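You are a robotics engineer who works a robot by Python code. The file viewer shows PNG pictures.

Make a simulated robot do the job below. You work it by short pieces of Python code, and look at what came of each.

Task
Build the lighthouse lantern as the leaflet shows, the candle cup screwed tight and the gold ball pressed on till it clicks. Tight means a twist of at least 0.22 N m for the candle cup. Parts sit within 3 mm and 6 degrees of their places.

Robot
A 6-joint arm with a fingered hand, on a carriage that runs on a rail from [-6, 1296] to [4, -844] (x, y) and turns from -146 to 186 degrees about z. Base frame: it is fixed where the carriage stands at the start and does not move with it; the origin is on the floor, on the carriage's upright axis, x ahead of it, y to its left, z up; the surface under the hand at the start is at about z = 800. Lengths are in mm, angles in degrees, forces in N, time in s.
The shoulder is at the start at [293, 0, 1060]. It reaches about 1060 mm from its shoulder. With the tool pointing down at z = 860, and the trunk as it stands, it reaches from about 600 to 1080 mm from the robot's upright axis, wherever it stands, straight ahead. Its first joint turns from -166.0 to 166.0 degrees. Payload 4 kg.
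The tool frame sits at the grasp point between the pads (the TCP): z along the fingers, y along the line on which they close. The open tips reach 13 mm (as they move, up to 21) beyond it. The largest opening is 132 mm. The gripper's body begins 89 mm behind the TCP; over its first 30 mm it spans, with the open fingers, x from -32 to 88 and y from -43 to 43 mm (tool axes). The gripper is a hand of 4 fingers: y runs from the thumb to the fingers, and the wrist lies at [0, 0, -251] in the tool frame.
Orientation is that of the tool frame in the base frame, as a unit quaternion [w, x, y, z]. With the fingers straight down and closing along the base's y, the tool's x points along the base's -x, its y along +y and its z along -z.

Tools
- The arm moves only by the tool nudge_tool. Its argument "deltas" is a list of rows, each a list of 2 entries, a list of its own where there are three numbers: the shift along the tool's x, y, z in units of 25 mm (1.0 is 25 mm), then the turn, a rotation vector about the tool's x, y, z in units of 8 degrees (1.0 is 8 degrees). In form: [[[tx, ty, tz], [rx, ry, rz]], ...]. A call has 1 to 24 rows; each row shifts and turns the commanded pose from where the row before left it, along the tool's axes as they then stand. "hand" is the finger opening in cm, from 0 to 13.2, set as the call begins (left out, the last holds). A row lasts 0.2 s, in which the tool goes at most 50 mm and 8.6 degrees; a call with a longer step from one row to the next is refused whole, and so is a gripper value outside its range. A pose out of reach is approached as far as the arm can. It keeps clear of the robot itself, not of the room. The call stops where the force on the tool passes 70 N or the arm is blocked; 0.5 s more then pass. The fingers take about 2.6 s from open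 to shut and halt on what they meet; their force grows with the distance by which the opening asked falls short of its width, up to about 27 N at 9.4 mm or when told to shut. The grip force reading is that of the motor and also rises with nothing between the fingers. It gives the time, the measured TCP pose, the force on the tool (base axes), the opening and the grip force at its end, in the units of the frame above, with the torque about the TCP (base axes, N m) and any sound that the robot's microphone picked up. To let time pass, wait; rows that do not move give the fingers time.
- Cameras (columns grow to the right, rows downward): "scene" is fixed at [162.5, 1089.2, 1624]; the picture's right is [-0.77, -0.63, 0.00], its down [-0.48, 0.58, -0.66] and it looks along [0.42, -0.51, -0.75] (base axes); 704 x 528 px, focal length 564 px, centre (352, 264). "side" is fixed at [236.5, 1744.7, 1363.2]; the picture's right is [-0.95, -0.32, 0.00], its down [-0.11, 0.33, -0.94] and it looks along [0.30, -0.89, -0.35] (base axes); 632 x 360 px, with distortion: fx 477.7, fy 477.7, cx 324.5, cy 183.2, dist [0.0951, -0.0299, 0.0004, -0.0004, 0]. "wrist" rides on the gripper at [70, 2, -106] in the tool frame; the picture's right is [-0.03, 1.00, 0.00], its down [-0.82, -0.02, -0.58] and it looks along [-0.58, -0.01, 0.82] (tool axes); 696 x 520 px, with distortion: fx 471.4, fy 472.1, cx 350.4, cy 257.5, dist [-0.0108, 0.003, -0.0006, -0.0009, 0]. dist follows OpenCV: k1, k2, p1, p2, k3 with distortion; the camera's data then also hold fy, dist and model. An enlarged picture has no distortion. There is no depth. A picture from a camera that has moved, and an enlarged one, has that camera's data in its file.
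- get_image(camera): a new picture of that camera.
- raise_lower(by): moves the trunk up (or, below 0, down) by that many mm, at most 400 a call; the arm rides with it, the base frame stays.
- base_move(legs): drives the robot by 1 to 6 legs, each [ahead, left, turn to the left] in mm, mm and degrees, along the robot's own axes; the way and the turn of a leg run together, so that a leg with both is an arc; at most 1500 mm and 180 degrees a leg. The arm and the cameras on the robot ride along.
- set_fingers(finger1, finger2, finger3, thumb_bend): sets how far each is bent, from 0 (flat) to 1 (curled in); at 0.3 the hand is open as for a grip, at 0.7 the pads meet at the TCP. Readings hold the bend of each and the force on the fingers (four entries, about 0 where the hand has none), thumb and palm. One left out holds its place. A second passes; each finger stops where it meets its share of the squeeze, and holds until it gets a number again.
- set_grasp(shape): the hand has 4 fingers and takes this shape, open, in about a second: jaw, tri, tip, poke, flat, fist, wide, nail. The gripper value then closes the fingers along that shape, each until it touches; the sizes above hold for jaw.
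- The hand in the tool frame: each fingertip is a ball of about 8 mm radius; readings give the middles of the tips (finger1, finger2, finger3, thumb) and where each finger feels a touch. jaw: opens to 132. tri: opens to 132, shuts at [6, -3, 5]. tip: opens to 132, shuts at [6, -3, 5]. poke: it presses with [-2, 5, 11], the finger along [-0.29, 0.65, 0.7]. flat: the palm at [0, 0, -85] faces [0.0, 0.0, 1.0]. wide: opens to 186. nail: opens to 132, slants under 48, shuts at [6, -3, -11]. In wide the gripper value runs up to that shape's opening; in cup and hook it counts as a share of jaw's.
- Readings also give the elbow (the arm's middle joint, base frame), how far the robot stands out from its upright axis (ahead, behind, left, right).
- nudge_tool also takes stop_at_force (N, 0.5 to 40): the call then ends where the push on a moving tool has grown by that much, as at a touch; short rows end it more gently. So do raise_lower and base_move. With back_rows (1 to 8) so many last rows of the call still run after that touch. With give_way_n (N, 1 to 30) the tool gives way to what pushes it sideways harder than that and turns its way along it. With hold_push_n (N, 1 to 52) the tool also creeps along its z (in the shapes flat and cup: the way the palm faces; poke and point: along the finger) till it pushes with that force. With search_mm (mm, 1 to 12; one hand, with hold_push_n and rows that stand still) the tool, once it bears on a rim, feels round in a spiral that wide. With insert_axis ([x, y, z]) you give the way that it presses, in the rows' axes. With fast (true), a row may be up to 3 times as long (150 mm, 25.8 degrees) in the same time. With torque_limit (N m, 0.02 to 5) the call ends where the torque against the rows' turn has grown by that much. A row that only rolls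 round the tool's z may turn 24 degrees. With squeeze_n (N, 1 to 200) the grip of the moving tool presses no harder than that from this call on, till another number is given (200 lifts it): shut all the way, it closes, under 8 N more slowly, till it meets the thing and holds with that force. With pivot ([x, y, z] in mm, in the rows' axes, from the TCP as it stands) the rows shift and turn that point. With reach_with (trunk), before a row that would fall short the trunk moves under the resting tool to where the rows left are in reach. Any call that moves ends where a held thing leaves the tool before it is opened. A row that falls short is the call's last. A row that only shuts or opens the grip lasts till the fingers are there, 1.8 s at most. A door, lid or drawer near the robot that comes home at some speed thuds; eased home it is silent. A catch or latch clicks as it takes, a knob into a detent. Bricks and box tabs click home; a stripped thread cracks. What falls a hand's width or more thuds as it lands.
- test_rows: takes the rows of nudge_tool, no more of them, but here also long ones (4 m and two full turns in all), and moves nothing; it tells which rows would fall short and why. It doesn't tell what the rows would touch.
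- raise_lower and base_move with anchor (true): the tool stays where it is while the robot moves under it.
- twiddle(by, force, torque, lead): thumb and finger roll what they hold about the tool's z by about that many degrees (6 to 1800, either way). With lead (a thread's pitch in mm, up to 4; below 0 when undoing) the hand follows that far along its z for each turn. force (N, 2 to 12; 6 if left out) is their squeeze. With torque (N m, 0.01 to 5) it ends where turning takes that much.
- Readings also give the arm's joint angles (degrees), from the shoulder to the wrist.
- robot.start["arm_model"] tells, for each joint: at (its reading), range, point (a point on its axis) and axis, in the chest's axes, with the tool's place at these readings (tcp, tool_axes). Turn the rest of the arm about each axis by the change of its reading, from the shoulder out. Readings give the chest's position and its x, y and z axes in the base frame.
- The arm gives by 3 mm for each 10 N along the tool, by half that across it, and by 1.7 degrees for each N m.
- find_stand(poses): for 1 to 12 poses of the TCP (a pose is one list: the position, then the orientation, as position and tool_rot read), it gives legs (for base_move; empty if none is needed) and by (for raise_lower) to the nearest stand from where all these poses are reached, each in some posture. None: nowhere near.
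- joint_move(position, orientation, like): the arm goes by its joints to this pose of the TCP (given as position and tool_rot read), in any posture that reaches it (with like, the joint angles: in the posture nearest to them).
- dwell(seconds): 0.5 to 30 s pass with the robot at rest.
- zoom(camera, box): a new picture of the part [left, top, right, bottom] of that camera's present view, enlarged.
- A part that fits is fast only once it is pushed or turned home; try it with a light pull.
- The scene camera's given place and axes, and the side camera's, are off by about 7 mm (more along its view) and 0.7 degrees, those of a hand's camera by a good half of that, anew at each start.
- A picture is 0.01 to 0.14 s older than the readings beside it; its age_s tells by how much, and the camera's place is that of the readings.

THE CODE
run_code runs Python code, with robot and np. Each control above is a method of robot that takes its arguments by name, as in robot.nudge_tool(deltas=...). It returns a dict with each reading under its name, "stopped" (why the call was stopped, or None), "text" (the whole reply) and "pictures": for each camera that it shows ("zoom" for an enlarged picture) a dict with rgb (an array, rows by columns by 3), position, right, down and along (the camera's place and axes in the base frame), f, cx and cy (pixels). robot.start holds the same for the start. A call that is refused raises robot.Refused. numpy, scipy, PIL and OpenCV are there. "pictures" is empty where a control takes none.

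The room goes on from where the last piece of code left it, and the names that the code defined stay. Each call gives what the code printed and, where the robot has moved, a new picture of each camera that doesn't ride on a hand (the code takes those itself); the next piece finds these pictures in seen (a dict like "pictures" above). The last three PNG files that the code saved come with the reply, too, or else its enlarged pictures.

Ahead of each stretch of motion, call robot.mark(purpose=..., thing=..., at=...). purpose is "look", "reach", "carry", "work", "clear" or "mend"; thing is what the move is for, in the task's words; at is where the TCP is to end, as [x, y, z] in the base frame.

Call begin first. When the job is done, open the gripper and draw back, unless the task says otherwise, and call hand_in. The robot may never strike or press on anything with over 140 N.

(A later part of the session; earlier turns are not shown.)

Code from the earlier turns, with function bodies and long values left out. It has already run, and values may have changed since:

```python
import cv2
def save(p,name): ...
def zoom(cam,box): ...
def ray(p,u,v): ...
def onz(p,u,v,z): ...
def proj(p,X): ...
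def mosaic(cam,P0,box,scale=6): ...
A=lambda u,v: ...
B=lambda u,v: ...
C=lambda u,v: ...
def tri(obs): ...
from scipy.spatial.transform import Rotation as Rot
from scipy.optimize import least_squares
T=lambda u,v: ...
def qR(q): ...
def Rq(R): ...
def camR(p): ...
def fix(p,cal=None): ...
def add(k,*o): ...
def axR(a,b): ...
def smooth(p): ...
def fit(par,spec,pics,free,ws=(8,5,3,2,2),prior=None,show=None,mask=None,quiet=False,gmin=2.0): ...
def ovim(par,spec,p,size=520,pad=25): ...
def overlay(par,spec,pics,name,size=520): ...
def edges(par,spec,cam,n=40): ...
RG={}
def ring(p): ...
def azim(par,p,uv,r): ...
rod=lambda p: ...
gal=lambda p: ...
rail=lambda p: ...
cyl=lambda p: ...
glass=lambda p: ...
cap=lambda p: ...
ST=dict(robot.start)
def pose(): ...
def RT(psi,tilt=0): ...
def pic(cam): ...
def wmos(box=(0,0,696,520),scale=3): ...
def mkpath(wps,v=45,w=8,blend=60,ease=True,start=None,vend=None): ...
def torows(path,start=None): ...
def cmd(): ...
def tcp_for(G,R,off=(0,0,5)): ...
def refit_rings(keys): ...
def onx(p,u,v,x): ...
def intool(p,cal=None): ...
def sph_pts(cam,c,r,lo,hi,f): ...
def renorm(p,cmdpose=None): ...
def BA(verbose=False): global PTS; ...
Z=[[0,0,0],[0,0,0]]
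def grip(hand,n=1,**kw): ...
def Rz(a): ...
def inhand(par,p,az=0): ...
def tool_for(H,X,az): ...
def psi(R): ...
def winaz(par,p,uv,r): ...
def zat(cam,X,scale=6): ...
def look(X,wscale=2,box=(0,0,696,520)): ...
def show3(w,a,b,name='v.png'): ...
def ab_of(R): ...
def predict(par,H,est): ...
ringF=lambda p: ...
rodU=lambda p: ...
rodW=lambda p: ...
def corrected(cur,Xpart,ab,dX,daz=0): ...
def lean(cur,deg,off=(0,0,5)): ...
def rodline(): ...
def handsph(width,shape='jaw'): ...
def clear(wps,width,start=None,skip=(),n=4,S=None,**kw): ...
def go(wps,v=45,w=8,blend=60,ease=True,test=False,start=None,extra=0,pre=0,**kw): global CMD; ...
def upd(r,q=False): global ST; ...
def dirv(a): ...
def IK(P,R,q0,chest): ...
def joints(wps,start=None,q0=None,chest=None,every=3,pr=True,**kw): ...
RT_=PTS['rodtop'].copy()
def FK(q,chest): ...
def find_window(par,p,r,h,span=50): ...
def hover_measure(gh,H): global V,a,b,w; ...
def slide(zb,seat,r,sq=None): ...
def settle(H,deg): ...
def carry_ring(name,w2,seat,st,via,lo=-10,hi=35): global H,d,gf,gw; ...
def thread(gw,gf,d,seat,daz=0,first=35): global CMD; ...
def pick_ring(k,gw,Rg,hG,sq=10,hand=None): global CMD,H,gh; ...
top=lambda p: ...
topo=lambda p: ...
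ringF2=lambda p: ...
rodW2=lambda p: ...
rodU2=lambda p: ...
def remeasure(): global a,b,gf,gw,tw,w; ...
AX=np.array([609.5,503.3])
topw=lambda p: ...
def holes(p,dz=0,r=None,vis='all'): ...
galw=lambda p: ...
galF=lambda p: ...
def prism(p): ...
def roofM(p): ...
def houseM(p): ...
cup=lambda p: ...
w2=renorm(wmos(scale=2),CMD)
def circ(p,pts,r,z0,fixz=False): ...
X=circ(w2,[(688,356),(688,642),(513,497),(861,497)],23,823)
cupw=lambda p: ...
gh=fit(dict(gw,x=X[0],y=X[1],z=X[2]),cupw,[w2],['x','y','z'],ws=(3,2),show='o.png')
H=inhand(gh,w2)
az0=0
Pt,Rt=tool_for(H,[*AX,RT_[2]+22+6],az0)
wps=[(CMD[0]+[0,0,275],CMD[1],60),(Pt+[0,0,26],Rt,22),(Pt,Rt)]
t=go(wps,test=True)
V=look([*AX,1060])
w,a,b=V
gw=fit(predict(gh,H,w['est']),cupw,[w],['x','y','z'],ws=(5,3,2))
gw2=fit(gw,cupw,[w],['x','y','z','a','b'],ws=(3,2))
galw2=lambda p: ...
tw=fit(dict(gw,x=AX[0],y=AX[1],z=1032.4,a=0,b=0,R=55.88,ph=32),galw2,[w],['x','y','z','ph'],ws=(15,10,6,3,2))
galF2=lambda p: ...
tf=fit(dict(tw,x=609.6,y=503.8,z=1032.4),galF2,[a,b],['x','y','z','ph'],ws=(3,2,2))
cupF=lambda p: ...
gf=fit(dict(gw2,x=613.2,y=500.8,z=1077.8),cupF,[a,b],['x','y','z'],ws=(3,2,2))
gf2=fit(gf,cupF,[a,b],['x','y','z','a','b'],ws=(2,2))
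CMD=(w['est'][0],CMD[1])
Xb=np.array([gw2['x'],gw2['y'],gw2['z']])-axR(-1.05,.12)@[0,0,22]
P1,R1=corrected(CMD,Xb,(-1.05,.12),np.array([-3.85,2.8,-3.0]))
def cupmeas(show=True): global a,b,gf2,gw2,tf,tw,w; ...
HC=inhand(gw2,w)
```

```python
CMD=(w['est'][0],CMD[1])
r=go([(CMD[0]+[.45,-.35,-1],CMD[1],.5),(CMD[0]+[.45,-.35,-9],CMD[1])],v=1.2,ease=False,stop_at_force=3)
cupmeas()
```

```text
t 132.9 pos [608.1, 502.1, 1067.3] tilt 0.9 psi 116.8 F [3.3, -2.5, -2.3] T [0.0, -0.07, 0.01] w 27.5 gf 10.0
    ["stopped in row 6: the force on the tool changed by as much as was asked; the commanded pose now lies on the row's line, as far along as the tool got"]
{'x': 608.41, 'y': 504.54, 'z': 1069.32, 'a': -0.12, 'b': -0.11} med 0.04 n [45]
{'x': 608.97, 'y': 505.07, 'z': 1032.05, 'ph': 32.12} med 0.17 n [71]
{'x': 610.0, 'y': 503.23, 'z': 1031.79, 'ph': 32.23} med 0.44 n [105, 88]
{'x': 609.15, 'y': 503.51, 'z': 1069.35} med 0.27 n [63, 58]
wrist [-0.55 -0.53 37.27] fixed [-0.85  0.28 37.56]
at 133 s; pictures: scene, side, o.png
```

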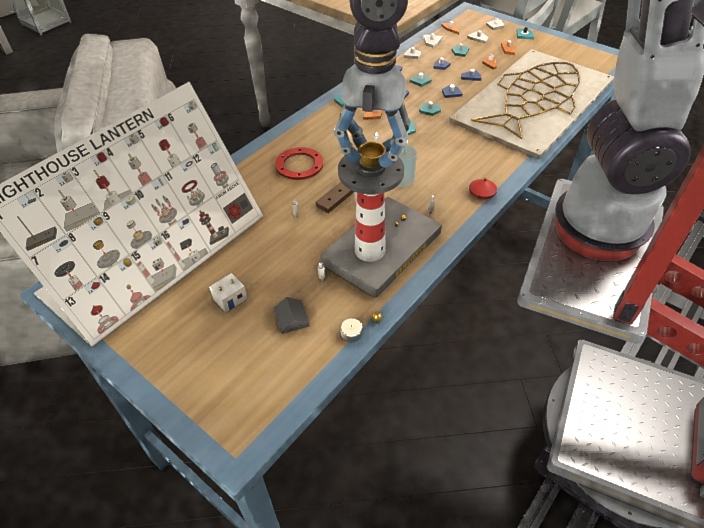

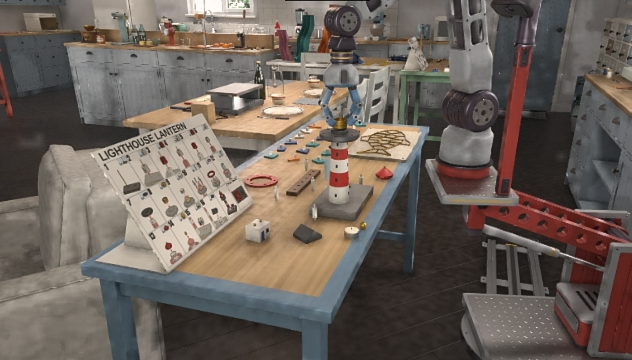

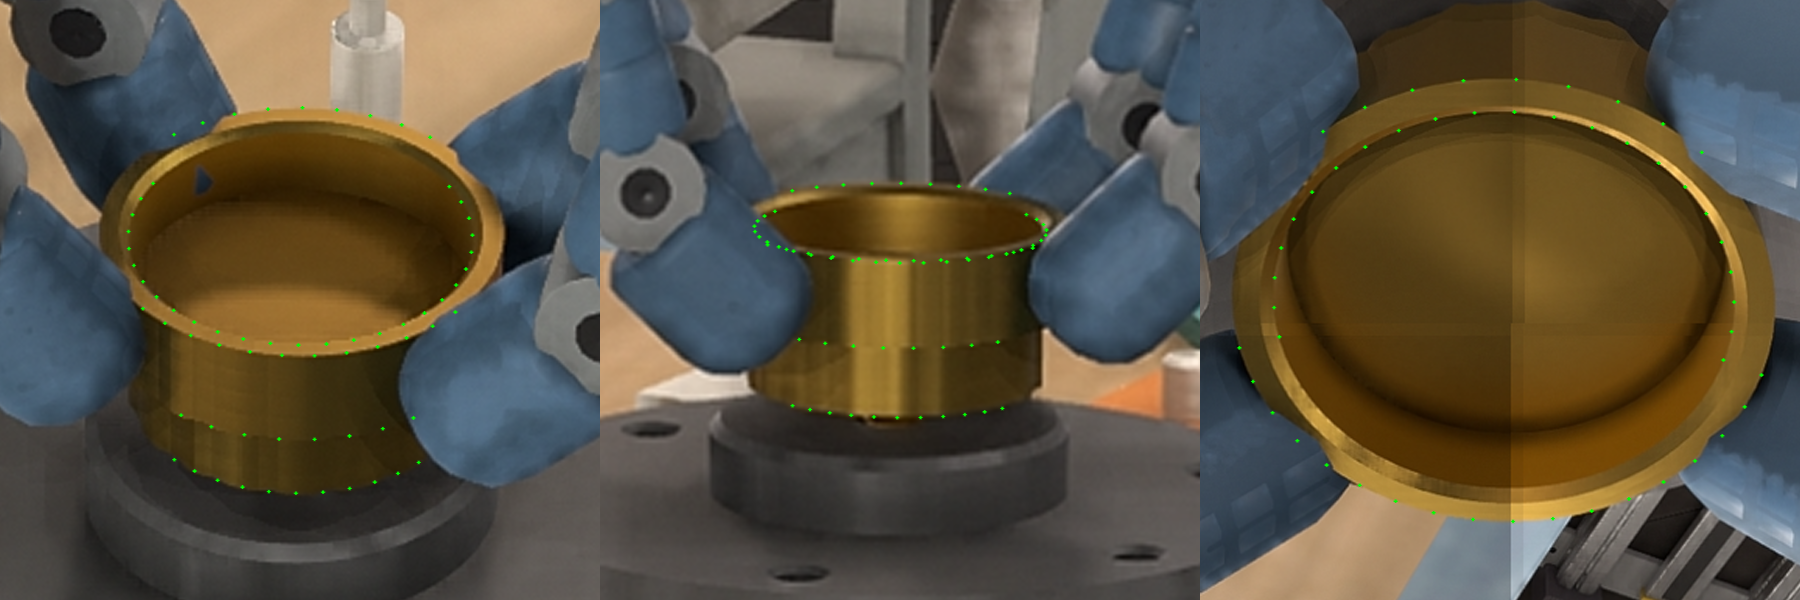

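```python
CMD=(w['est'][0],CMD[1]);print(ST['joint angles'],inhand(gw2,w)[0])
Xc=np.array([gw2['x'],gw2['y'],gw2['z']-6]);zax=pose()[1][:,2]*-1
Q=axR(*ab_of(-w['est'][1]*[-1,1,1])).T
piv=inhand(gw2,w)[0]*[1,1,0];piv[2]=4
Rn=Q@CMD[1];print((Q@w['est'][1])[:,2])
row0=[(CMD[1].T@np.array([.5,-.4,0])/25).tolist(),(np.degrees(Rot.from_matrix(CMD[1].T@Rn).as_rotvec())/8).tolist()];print(row0)
steps=[8,14]+[18]*16+[12]
rows=[row0]+[[[0,0,0],[0,0,s/8]] for s in steps]
print(sum(steps),robot.test_rows(deltas=rows)['text'].split('\n')[0])
robot.mark(purpose='work',thing='candle cup',at=(CMD[0]-[0,0,5.4]).tolist())
r=upd(robot.nudge_tool(deltas=rows,pivot=piv.tolist(),hold_push_n=2,torque_limit=0.15));print(r['joint angles'],r['finger forces'])
CMD=None
def cupfix():
    global a,b,tf,gf2
    a,b=zat('scene',[*AX,1055]),zat('side',[*AX,1055])
    tf=fit(tf,galF2,[a,b],['x','y','z','ph'],ws=(4,3,2,2))
    gf2=fit(dict(gf2,z=pose()[0][2]+2,a=0,b=0),cupF,[a,b],['z'],ws=(6,4,3,2,2));print('gap',gf2['z']-22-1042.3)
    save(np.hstack([ovim(gf2,cupF,a,700,pad=110),ovim(gf2,cupF,b,700,pad=80)]),'o.png')
cupfix()
```

```text
[-26.6, 6.7, 0.0, 114.1, 0.5, 58.5, -165.6] [-2.24 -0.87 -2.16]
[-0.  0. -1.]
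[[0.023309177897327622, -0.010614151891529146, -0.00014834208533594993], [-0.09894294121411726, 0.06695387683803883, 0.00036088023511165297]]
322 every row is in reach
t 137.4 pos [609.4, 503.3, 1066.2] tilt 0.4 psi 155.0 F [0.3, -2.3, -0.6] T [0.0, 0.01, 0.02] w 28.6 gf 10.0
[-26.6, 7.4, 0.0, 113.4, 0.4, 59.2, 156.4] [9.4, 10.0, 11.4, 0.0, 9.1, 0.1]
{'x': 608.93, 'y': 504.68, 'z': 1033.32, 'ph': 32.21} med 0.52 n [114, 107]
{'z': 1068.2} med 0.25 n [53, 32]
gap 3.9030504822633247
at 137 s; pictures: scene, side, o.png
```

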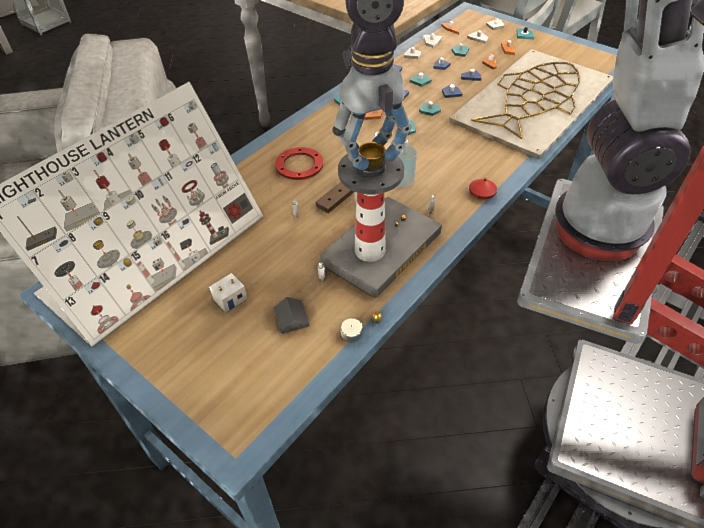

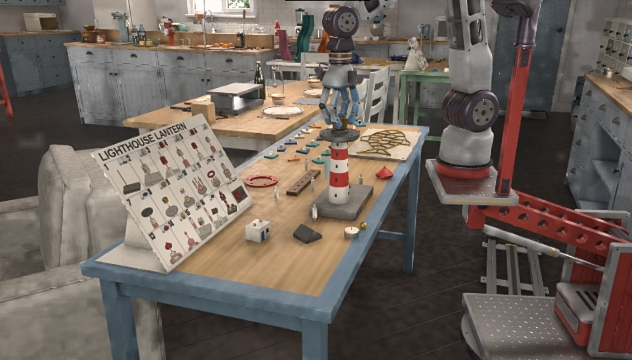

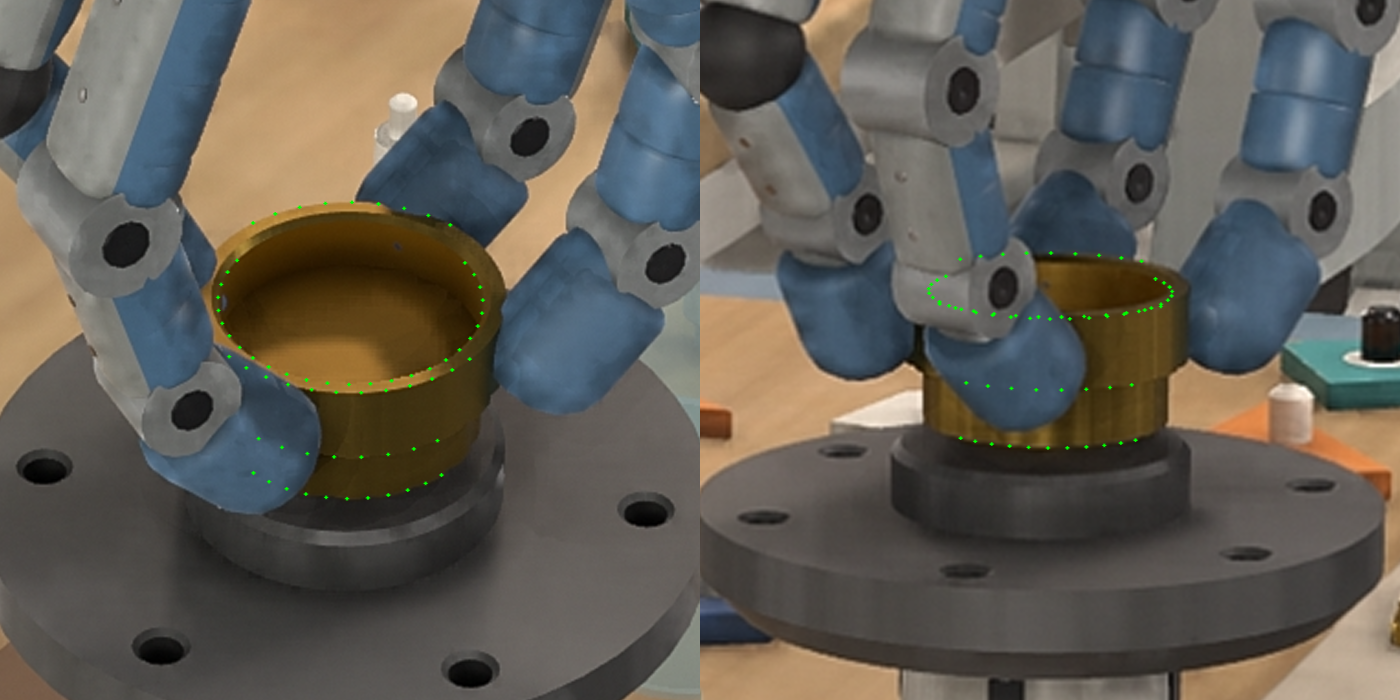

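```python
def centre_from_tips(r):
    f=np.array(r['fingertips']);y1=(f[0,1]-f[3,1])/2;y2=(f[1,1]-f[2,1])/2
    return np.array([-(y2**2-y1**2)/72,f[:,1].mean(),0])
print(centre_from_tips(ST))
def spin(total,mx=24):
    n=int(np.ceil(abs(total)/mx))+1;st=np.r_[.5,np.ones(n-2),.5];return [[[0,0,0],[0,0,float(s)]] for s in st/st.sum()*total/8]
def windback(shift,q7=-166):
    tot=q7-ST['joint angles'][6]
    rows=[Z,[(np.array(shift)/25).tolist(),[0,0,0]]]+spin(tot)
    return upd(robot.nudge_tool(deltas=rows,hand=4.6))
def stroke(total,tl=.15,mx=24,sq=10):
    r=grip(0,squeeze_n=sq);c=centre_from_tips(r);print('centre',c)
    r=upd(robot.nudge_tool(deltas=spin(total,mx),pivot=(c*.7).tolist(),hold_push_n=2,torque_limit=tl));print(r['joint angles'],r['finger forces'],centre_from_tips(r));return r
windback([-1.5,0,0])
stroke(332);cupfix()
```

```text
[-2.14  0.15  0.  ]
t 142.3 pos [606.5, 503.7, 1063.9] tilt 0.2 psi 117.6 F [-0.6, 0.9, -0.3] T [-0.03, 0.02, -0.03] w 46.1 gf 0.0
t 143.6 pos [606.8, 503.8, 1063.6] tilt 0.2 psi 117.2 F [1.1, 0.7, -0.5] T [-0.02, 0.01, -0.01] w 28.4 gf 7.0
    ['mean force: [0.44, 0.06, 0.02]']
    [4.8, 4.9, 5.3, 0.1, 5.8, 0.0] [[17.9, 22.1, 5.5], [-18.0, 21.1, 5.1], [-18.4, -21.8, 4.8], [19.1, -22.2, 4.8]]
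centre [ 0.42 -0.2   0.  ]
t 147.8 pos [607.3, 504.2, 1064.0] tilt 0.3 psi 145.3 F [3.4, 3.0, 0.3] T [0.01, 0.02, 0.04] w 26.8 gf 9.4
[-27.0, 7.5, 0.0, 113.6, 0.1, 59.2, 166.6] [9.5, 8.8, 10.9, 0.0, 11.2, 0.0] [-0.2  -0.07  0.  ]
{'x': 608.73, 'y': 504.92, 'z': 1033.75, 'ph': 32.3} med 0.47 n [109, 102]
{'z': 1067.08} med 0.45 n [61, 44]
gap 2.779423010517803
at 148 s; pictures: scene, side, o.png
```

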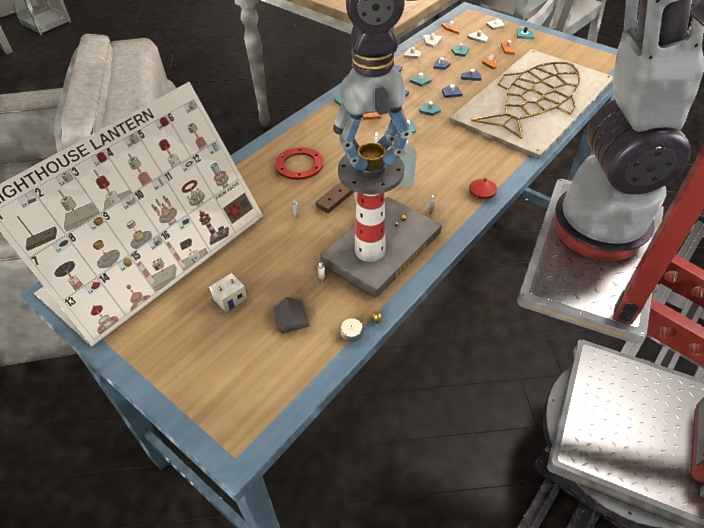

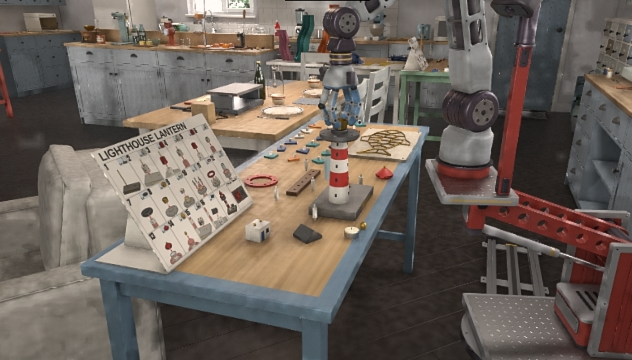

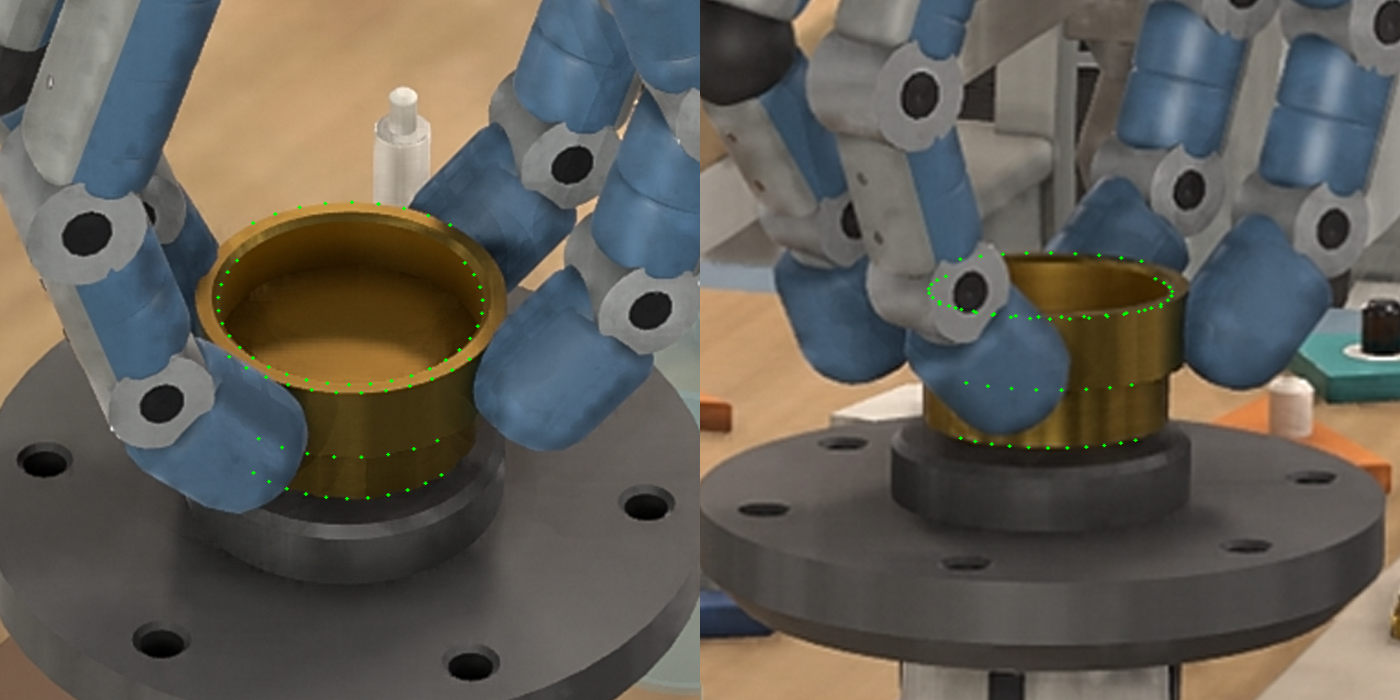

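```python
def cupfix():
    global a,b,tf,gf2
    a,b=zat('scene',[*AX,1055]),zat('side',[*AX,1055])
    tf=fit(dict(tf,x=609.7,y=503.7,z=1032.4),galF2,[a,b],['ph'],ws=(4,3,2,2))
    gf2=fit(dict(gf2,z=gf2['z']-.6,a=0,b=0),cupF,[a,b],['z'],ws=(4,3,2,2));print('gap',gf2['z']-22-1042.4)
    save(np.hstack([ovim(gf2,cupF,a,700,pad=110),ovim(gf2,cupF,b,700,pad=80)]),'o.png')
def wshift(dz=0):
    F=np.array(ST['contact_force'][:2]);return pose()[1].T@np.r_[np.where(np.abs(F)>1.2,F*.15,0),dz]
windback(wshift(1.2));stroke(332);cupfix()
```

```text
t 152.7 pos [607.4, 502.8, 1063.2] tilt 0.5 psi 118.2 F [-0.3, -0.4, 0.2] T [-0.01, 0.01, -0.01] w 45.4 gf 0.0
t 154.0 pos [606.9, 502.7, 1062.8] tilt 0.3 psi 117.9 F [2.2, 1.8, -0.5] T [0.02, -0.05, 0.0] w 27.9 gf 9.8
    ['mean force: [0.61, 0.26, 0.33]']
    [6.7, 7.7, 7.4, 0.0, 9.5, 0.0] [[18.6, 21.4, 4.9], [-18.1, 21.1, 4.5], [-18.3, -22.5, 5.2], [19.4, -22.1, 5.0]]
centre [-0.03 -0.53  0.  ]
t 158.3 pos [608.0, 502.8, 1061.3] tilt 0.3 psi 145.9 F [3.0, 1.5, 2.4] T [0.02, -0.02, 0.0] w 27.0 gf 9.8
[-26.8, 7.4, 0.0, 114.0, 0.3, 58.5, 165.6] [10.1, 9.7, 13.0, 0.0, 13.1, 0.0] [-0.43 -0.22  0.  ]
{'ph': 32.27} med 0.5 n [110, 94]
{'z': 1065.94} med 0.42 n [64, 39]
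gap 1.5387645821690512
at 158 s; pictures: scene, side, o.png
```

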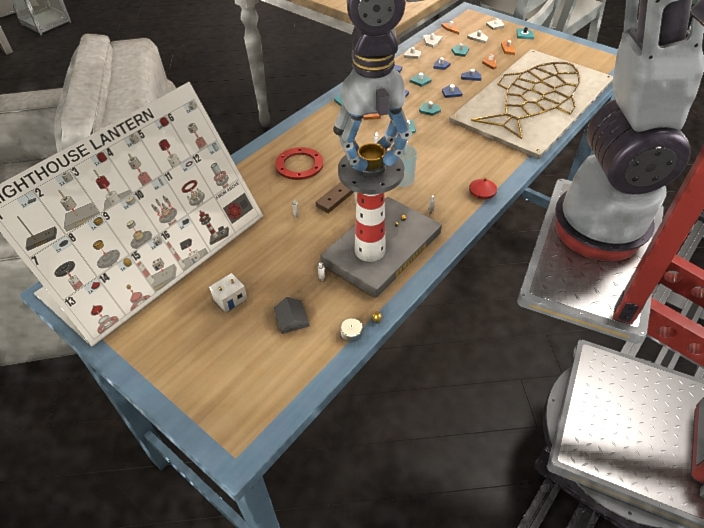

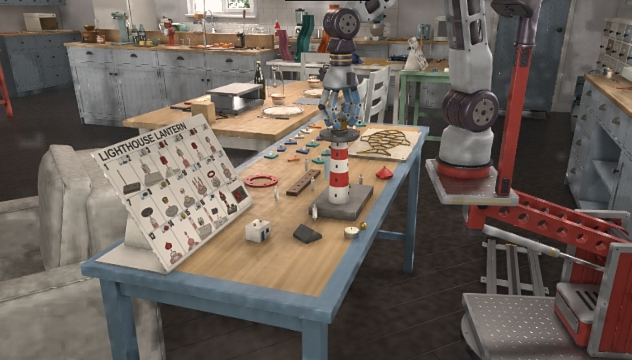

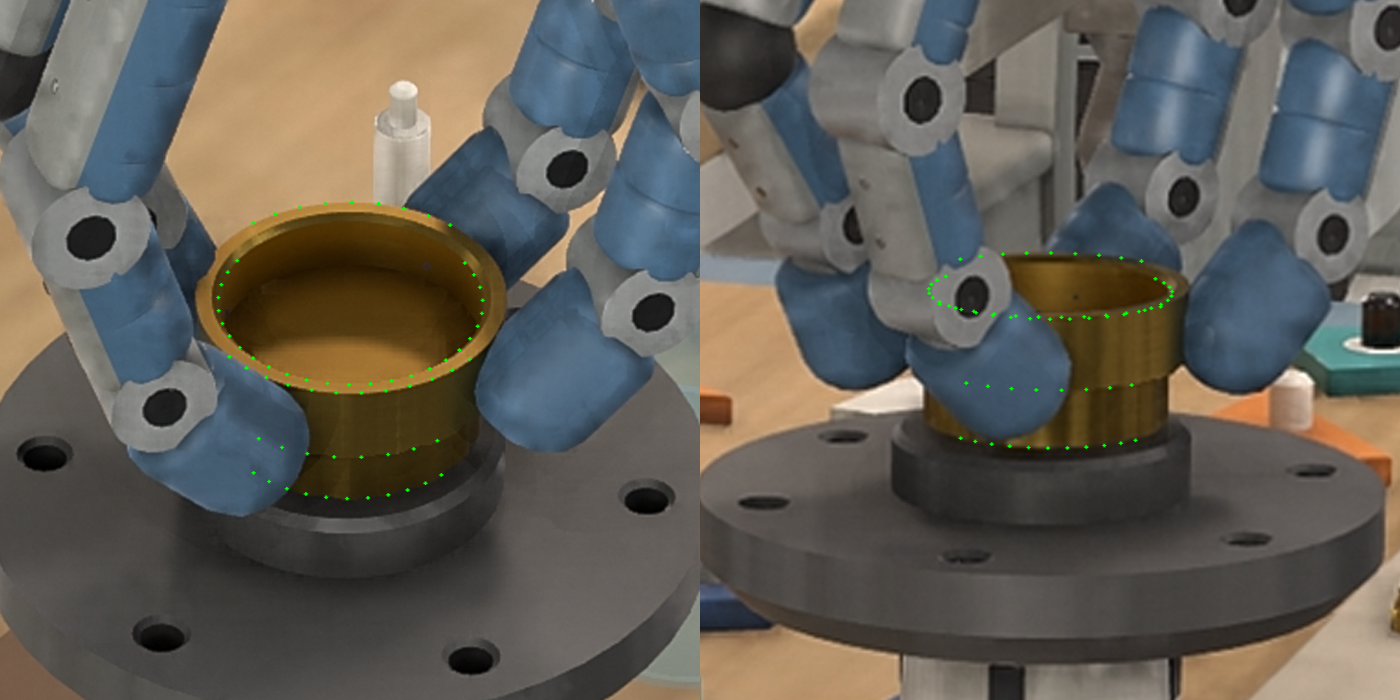

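```python
windback(wshift(3.5));stroke(332,tl=.1,mx=17);cupfix()
```

```text
t 163.2 pos [608.0, 503.7, 1064.9] tilt 0.3 psi 117.7 F [0.3, -0.2, -0.6] T [-0.02, 0.0, 0.0] w 45.5 gf 0.2
t 164.5 pos [608.4, 503.9, 1064.7] tilt 0.4 psi 117.4 F [1.3, 0.9, -0.7] T [0.0, 0.03, 0.02] w 28.5 gf 8.4
    ['mean force: [0.52, 0.21, -0.01]']
    [4.6, 3.7, 5.1, 0.1, 4.7, 0.0] [[17.6, 22.0, 4.7], [-18.4, 22.8, 5.0], [-17.8, -21.4, 4.6], [18.3, -20.6, 4.7]]
centre [-0.48  0.7   0.  ]
t 169.2 pos [607.5, 504.3, 1062.2] tilt 0.3 psi 145.6 F [0.6, 0.4, 3.2] T [0.02, 0.01, 0.01] w 28.5 gf 9.6
[-26.9, 7.5, 0.0, 113.8, 0.2, 58.8, 166.1] [10.4, 8.9, 10.4, 0.0, 9.5, 0.0] [0.   0.15 0.  ]
{'ph': 32.31} med 0.51 n [110, 95]
{'z': 1064.73} med 0.35 n [57, 31]
gap 0.33001587806143107
at 169 s; pictures: scene, side, o.png
```

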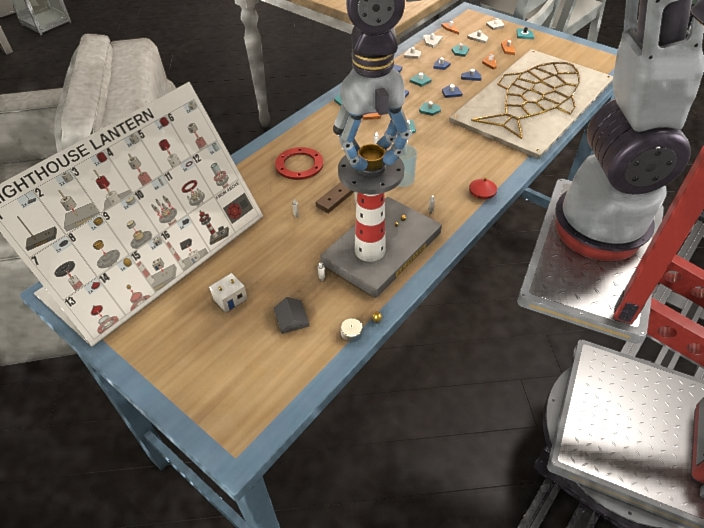

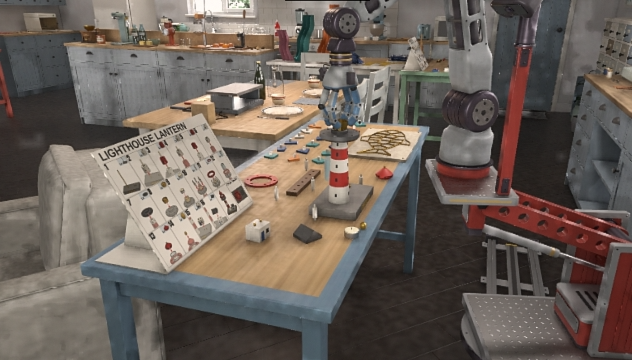

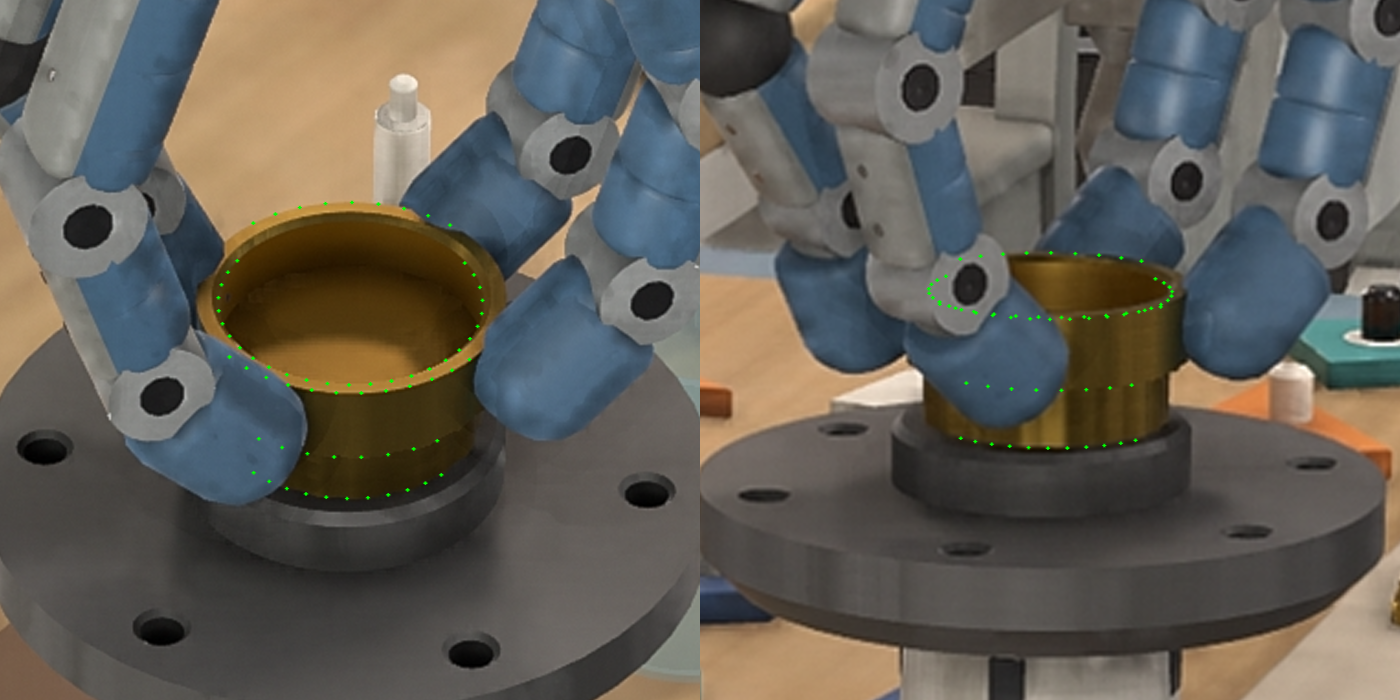

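```python
windback(wshift(2.5),q7=-140);r=stroke(215,tl=.1,mx=10,sq=14);print(r['text']);cupfix()
```

```text
t 174.1 pos [607.1, 503.7, 1064.4] tilt 0.4 psi 91.8 F [-0.4, 0.2, 0.2] T [0.01, -0.03, 0.02] w 47.0 gf 0.1
t 175.3 pos [607.1, 503.8, 1064.2] tilt 0.4 psi 91.8 F [0.8, 0.8, -1.0] T [0.0, -0.01, -0.05] w 30.7 gf 10.1
    ['mean force: [0.52, -0.07, 0.53]']
    [3.6, 3.6, 4.7, 0.1, 3.6, 0.1] [[17.6, 21.2, 5.2], [-17.9, 20.0, 5.1], [-17.6, -23.2, 4.8], [18.2, -22.8, 4.5]]
centre [ 0.24 -1.2   0.  ]
t 179.4 pos [608.8, 504.8, 1063.0] tilt 0.1 psi -61.3 F [0.5, -0.2, 0.7] T [-0.02, 0.02, -0.11] w 29.4 gf 14.0
    ['stopped in row 17: the torque grew by the amount asked; the commanded pose is now the measured one']
[-27.0, 7.5, 0.0, 113.6, 0.0, 58.8, 13.0] [13.7, 13.3, 15.0, 0.0, 12.0, 0.0] [ 0.4 -1.1  0. ]
t: 179.4
position: [608.8, 504.8, 1063.0]
tool_rot: [-0.001, 0.51, 0.86, 0.0]
contact_force: [0.5, -0.2, 0.7]
wrist_torque: [-0.02, 0.02, -0.11]
width: 29.4
gripper_force: 14.0
shape: jaw
bend: [0.63, 0.63, 0.62, 0.61]
finger forces: [13.7, 13.3, 15.0, 0.0, 12.0, 0.0]
fingertips: [[17.5, 18.9, 4.2], [-18.6, 19.7, 3.9], [-18.4, -20.4, 5.2], [17.2, -22.6, 5.3]]
touch: [[15.9, 16.4, 3.9], [-15.4, 16.0, 4.2], [-15.9, -16.8, 4.4], [15.7, -16.6, 4.6]]
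joint angles: [-27.0, 7.5, 0.0, 113.6, 0.0, 58.8, 13.0]
elbow: [352.7, 273.1, 1474.7]
joints allow a turn about the tool's z of: [160.0, -180.0]
trunk travel left (down, up): [-375.0, 253.0]
robot x, y, heading: [1.9, 137.7, 14.6]
stands out: [748.0, 431.0, 1377.0, 1205.0]
chest position: [282.5, 212.4, 1060.9]
chest axes: [[0.9666, 0.2562, 0.0], [-0.2562, 0.9666, 0.0], [0.0, 0.0, 1.0]]
stopped in row 17: the torque grew by the amount asked; the commanded pose is now the measured one
{'ph': 30.84} med 0.5 n [101, 107]
{'z': 1064.27} med 0.45 n [57, 52]
gap -0.13351417283456612
at 179 s; pictures: scene, side, o.png
```

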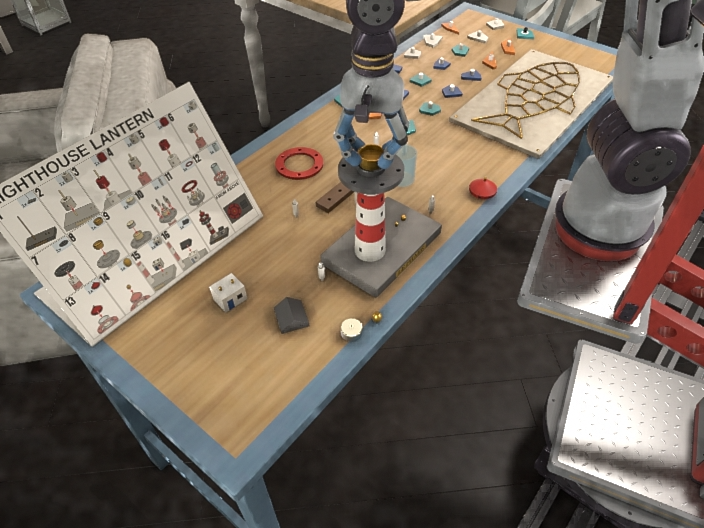

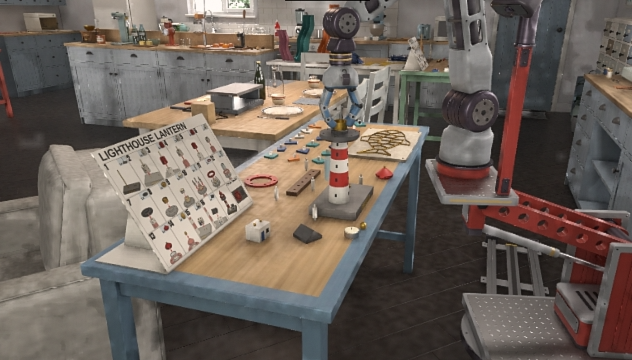

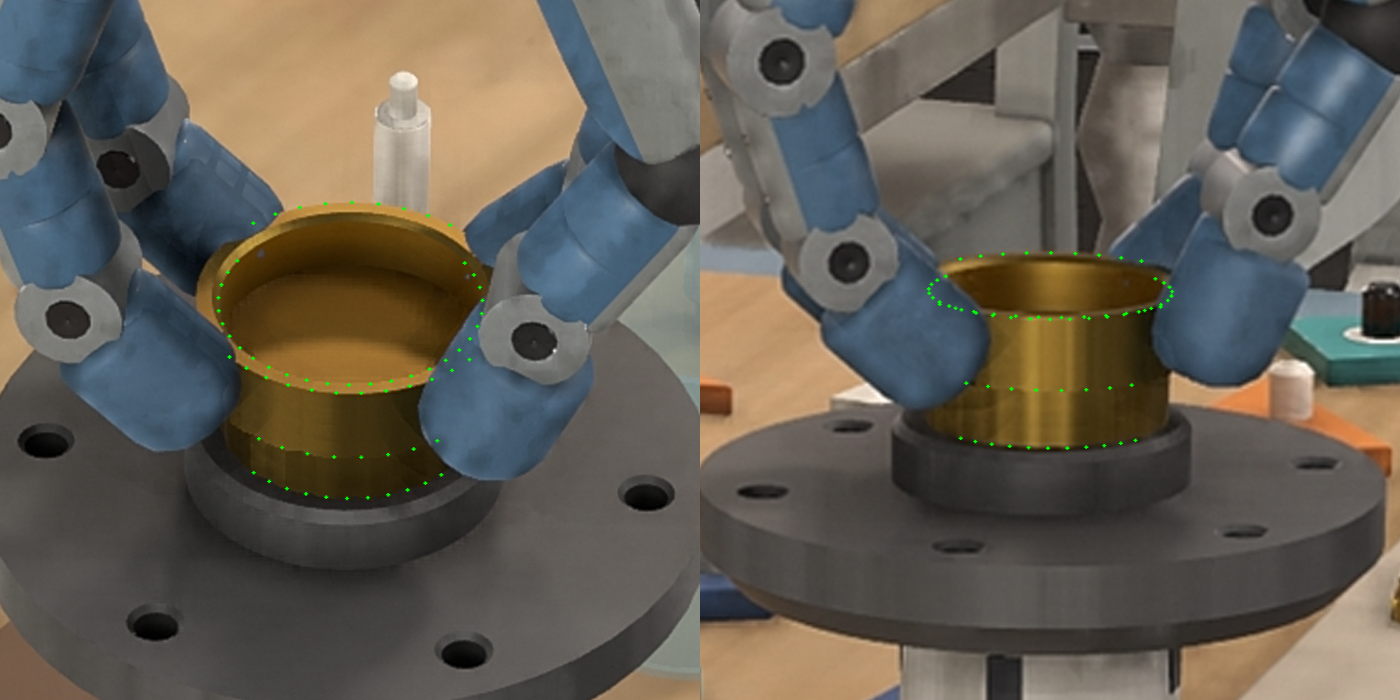

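```python
piv=[0.3,-0.8,0]
def tight(deg,step=1.5,tl=.45):
    n=int(np.ceil(deg/step));return upd(robot.nudge_tool(deltas=[[[0,0,0],[0,0,deg/n/8]]]*n,pivot=piv,torque_limit=tl))
r=tight(7.5);cupfix();print(ST['joint angles'])
```

```text
t 180.7 pos [608.7, 504.6, 1063.1] tilt 0.2 psi -68.0 F [0.4, -0.3, 0.6] T [0.01, -0.01, 0.17] w 29.5 gf 14.0
{'ph': 30.06} med 0.5 n [107, 104]
{'z': 1064.22} med 0.33 n [50, 55]
gap -0.17624767282177345
[-27.0, 7.4, 0.0, 113.7, 0.0, 58.8, 19.7]
at 181 s; pictures: scene, side, o.png
```

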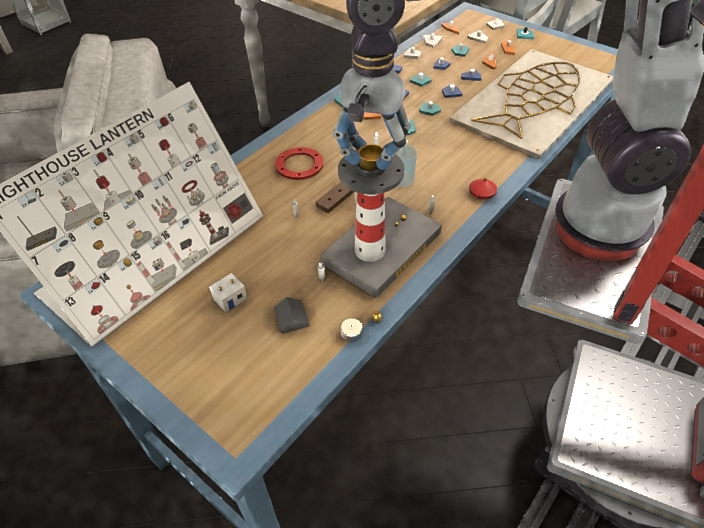

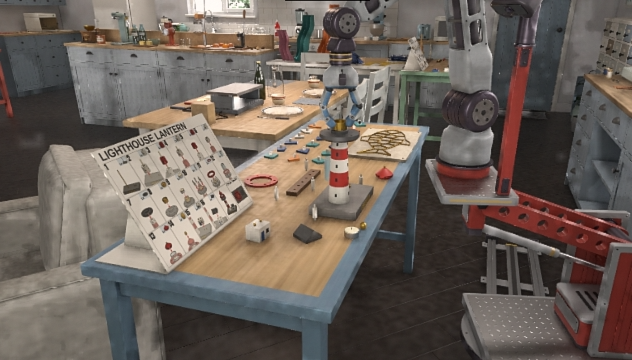

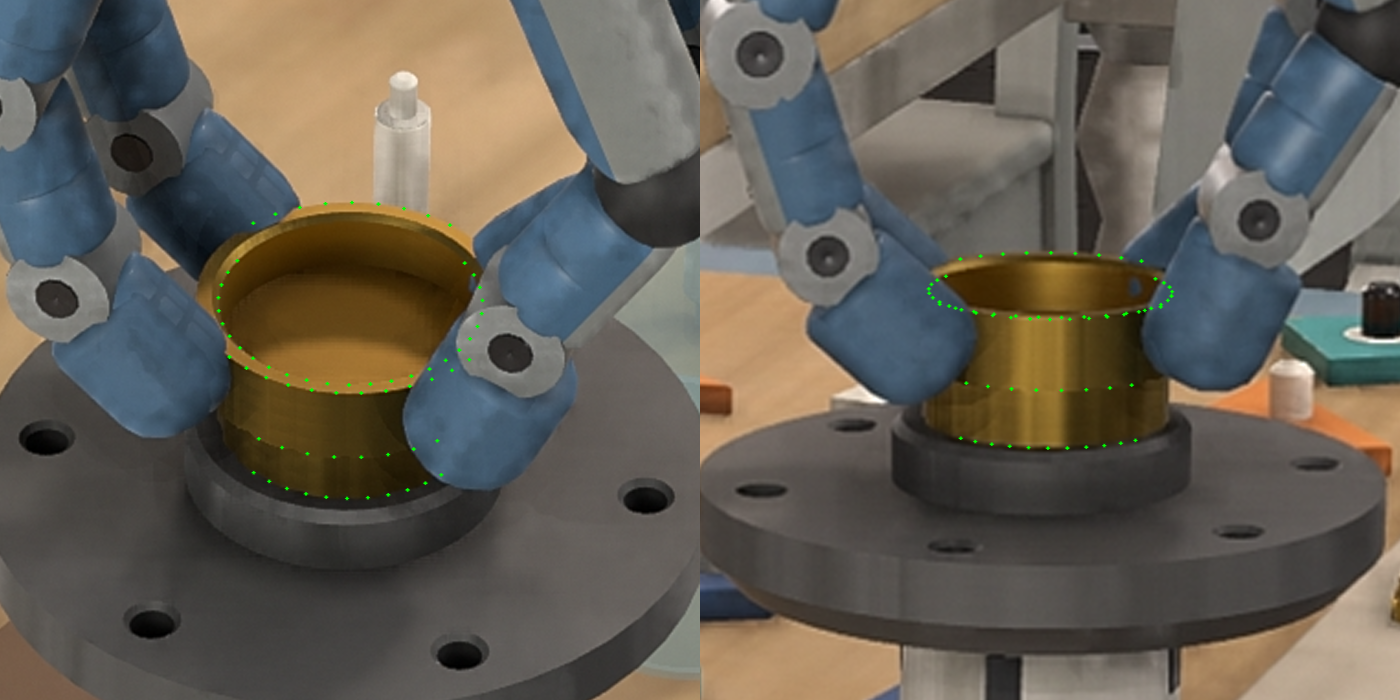

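```python
r=tight(8,step=2,tl=.22);cupfix();print(ST['joint angles'],ST['finger forces'])
```

```text
t 181.8 pos [608.9, 504.6, 1063.0] tilt 0.2 psi -75.9 F [-2.4, -1.4, 1.0] T [-0.01, 0.01, 0.17] w 29.5 gf 13.7
{'ph': 29.88} med 0.5 n [102, 95]
{'z': 1064.19} med 0.51 n [46, 47]
gap -0.20811686796832873
[-26.9, 7.5, 0.0, 113.7, 0.1, 58.8, 27.6] [14.1, 12.0, 17.3, 0.0, 12.6, 0.0]
at 182 s; pictures: scene, side, o.png
```

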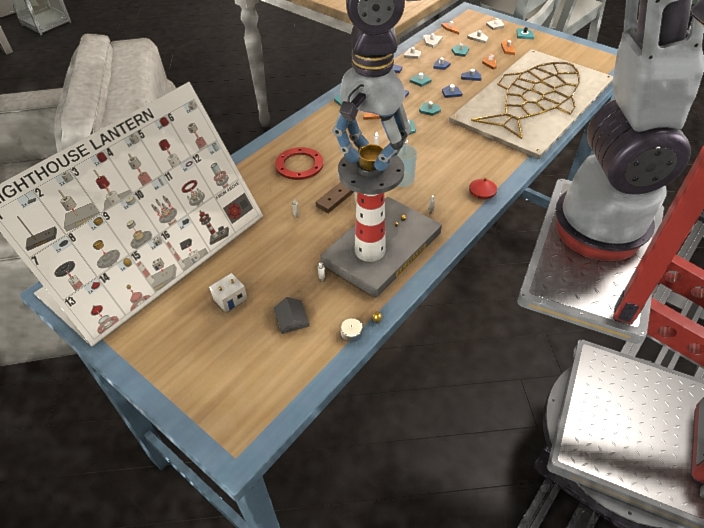

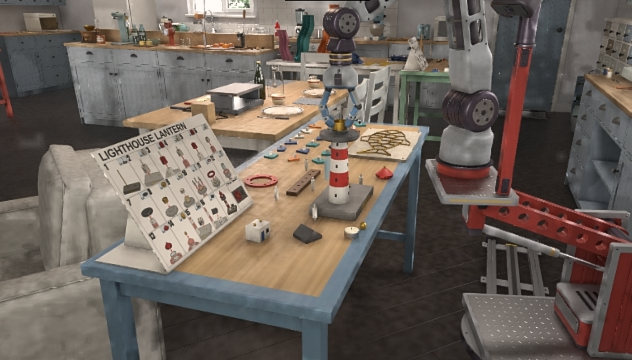

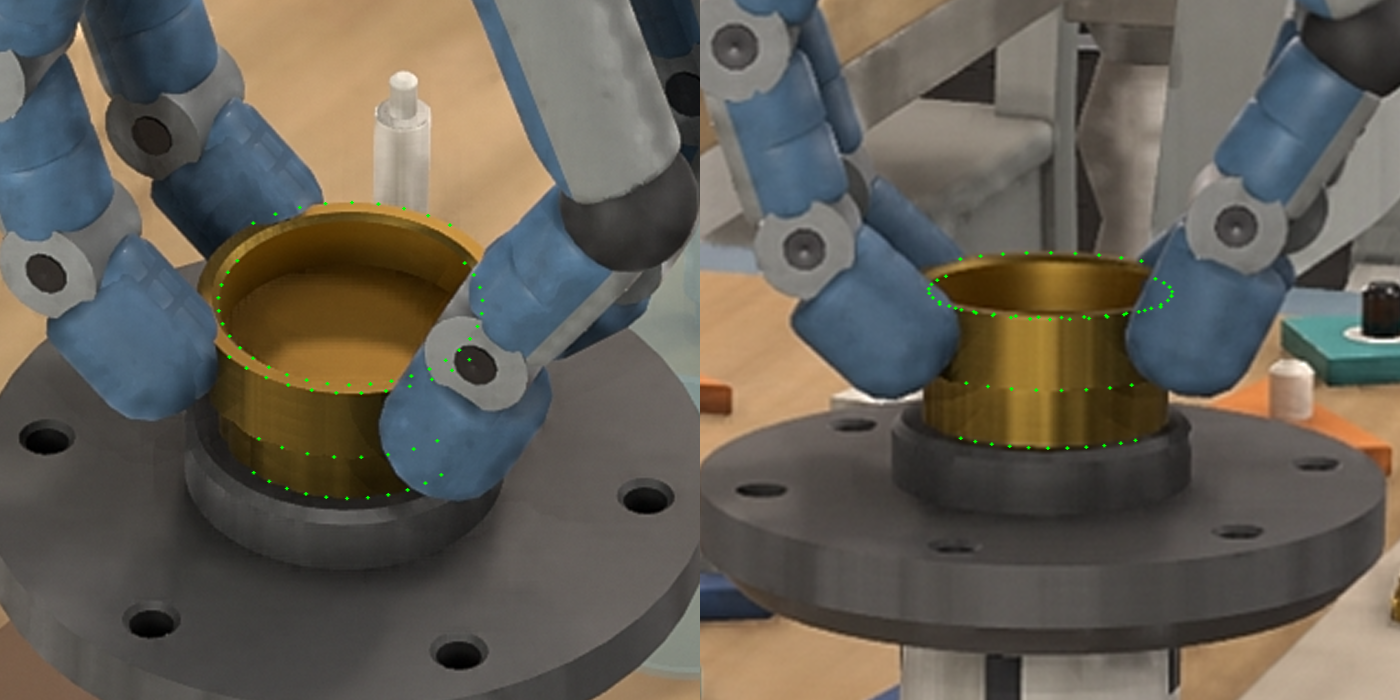

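```python
z0=zoom('wrist',[260,130,434,260])
r=tight(14,step=2,tl=.2);cupfix();print(ST['joint angles'],ST['finger forces'])
z1=zoom('wrist',[260,130,434,260]);save(np.vstack([z0['rgb'][:300],z1['rgb'][:300]]),'o.png')
```

```text
t 183.4 pos [608.7, 504.4, 1062.9] tilt 0.2 psi -89.8 F [-0.4, -1.5, 1.3] T [0.01, 0.0, 0.2] w 29.7 gf 13.8
{'ph': 27.82} med 0.57 n [108, 102]
{'z': 1064.19} med 0.53 n [41, 47]
gap -0.20927317153154945
[-26.9, 7.4, 0.0, 113.8, 0.0, 58.6, 41.6] [15.9, 12.8, 17.2, 0.0, 12.4, 0.1]
at 183 s; pictures: scene, side, o.png
```

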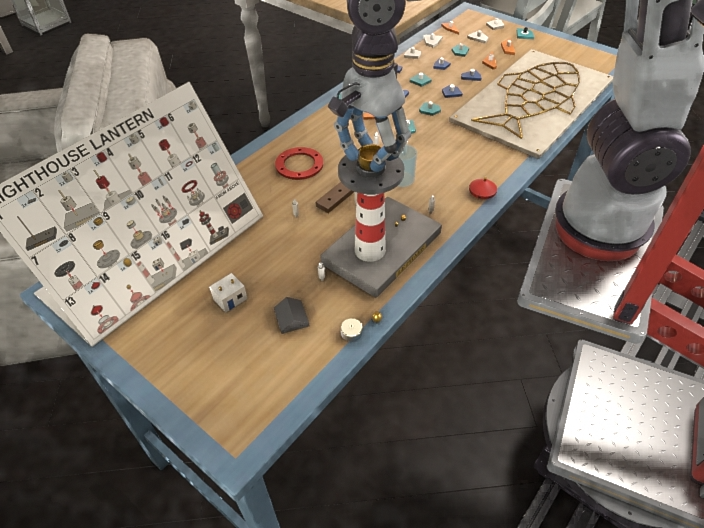

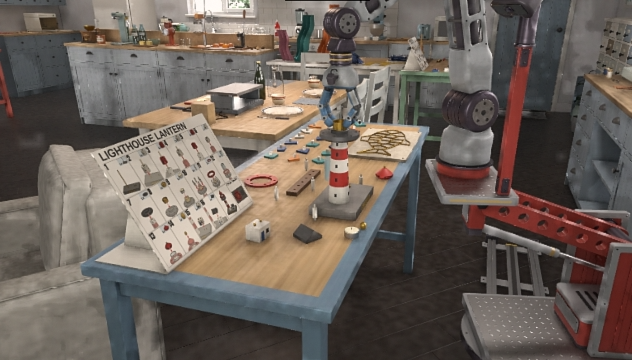

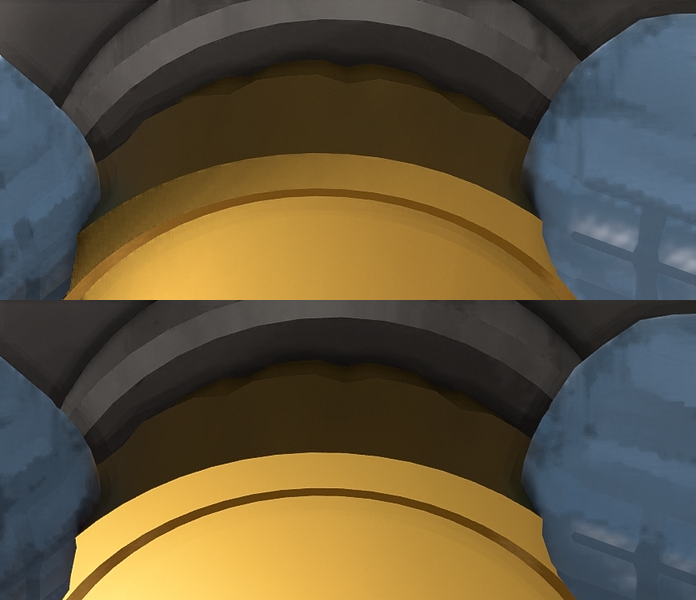

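```python
def pegfit(p,X,r):
    return fit(dict(x=X[0],y=X[1],z=X[2],r=r),lambda q:[('s',-7,q['r'],-1.5,q['r'])],[p],['x','r'],ws=(5,3,2),quiet=True)
def towerstate():
    a1,b1=zat('scene',[610,470,900],4),zat('side',[610,502,930],4)
    z=829.7;out=[]
    for k in('W1','R2','W3','R4','W5'):
        g=dict(RG[k],x=609.4,y=503.6,z=z,a=0,b=0);out.append(round(find_window(g,b1,(g['r0']+g['r1'])/2+.6,g['h']/2+.5,span=35)[0],1));z+=g['h']
    print('windows',out)
    return a1,b1
a1,b1=towerstate()
a2=zat('scene',[610,410,835])
f=fix(a2);im=a2['rgb'].copy()
for k in('pegS','pegL'):
    u=proj(f,PTS[k]);cv2.circle(im,(int(u[0]*16),int(u[1]*16)),24,(0,255,0),-1,cv2.LINE_AA,4)
save(np.hstack([im,cv2.resize(b1['rgb'],(927,528))]),'o.png')
print([robot.dwell.__name__])
```

```text
windows [87.8, 88.5, 88.3, 89.5, 88.5]
['call']
at 183 s; pictures: o.png
```

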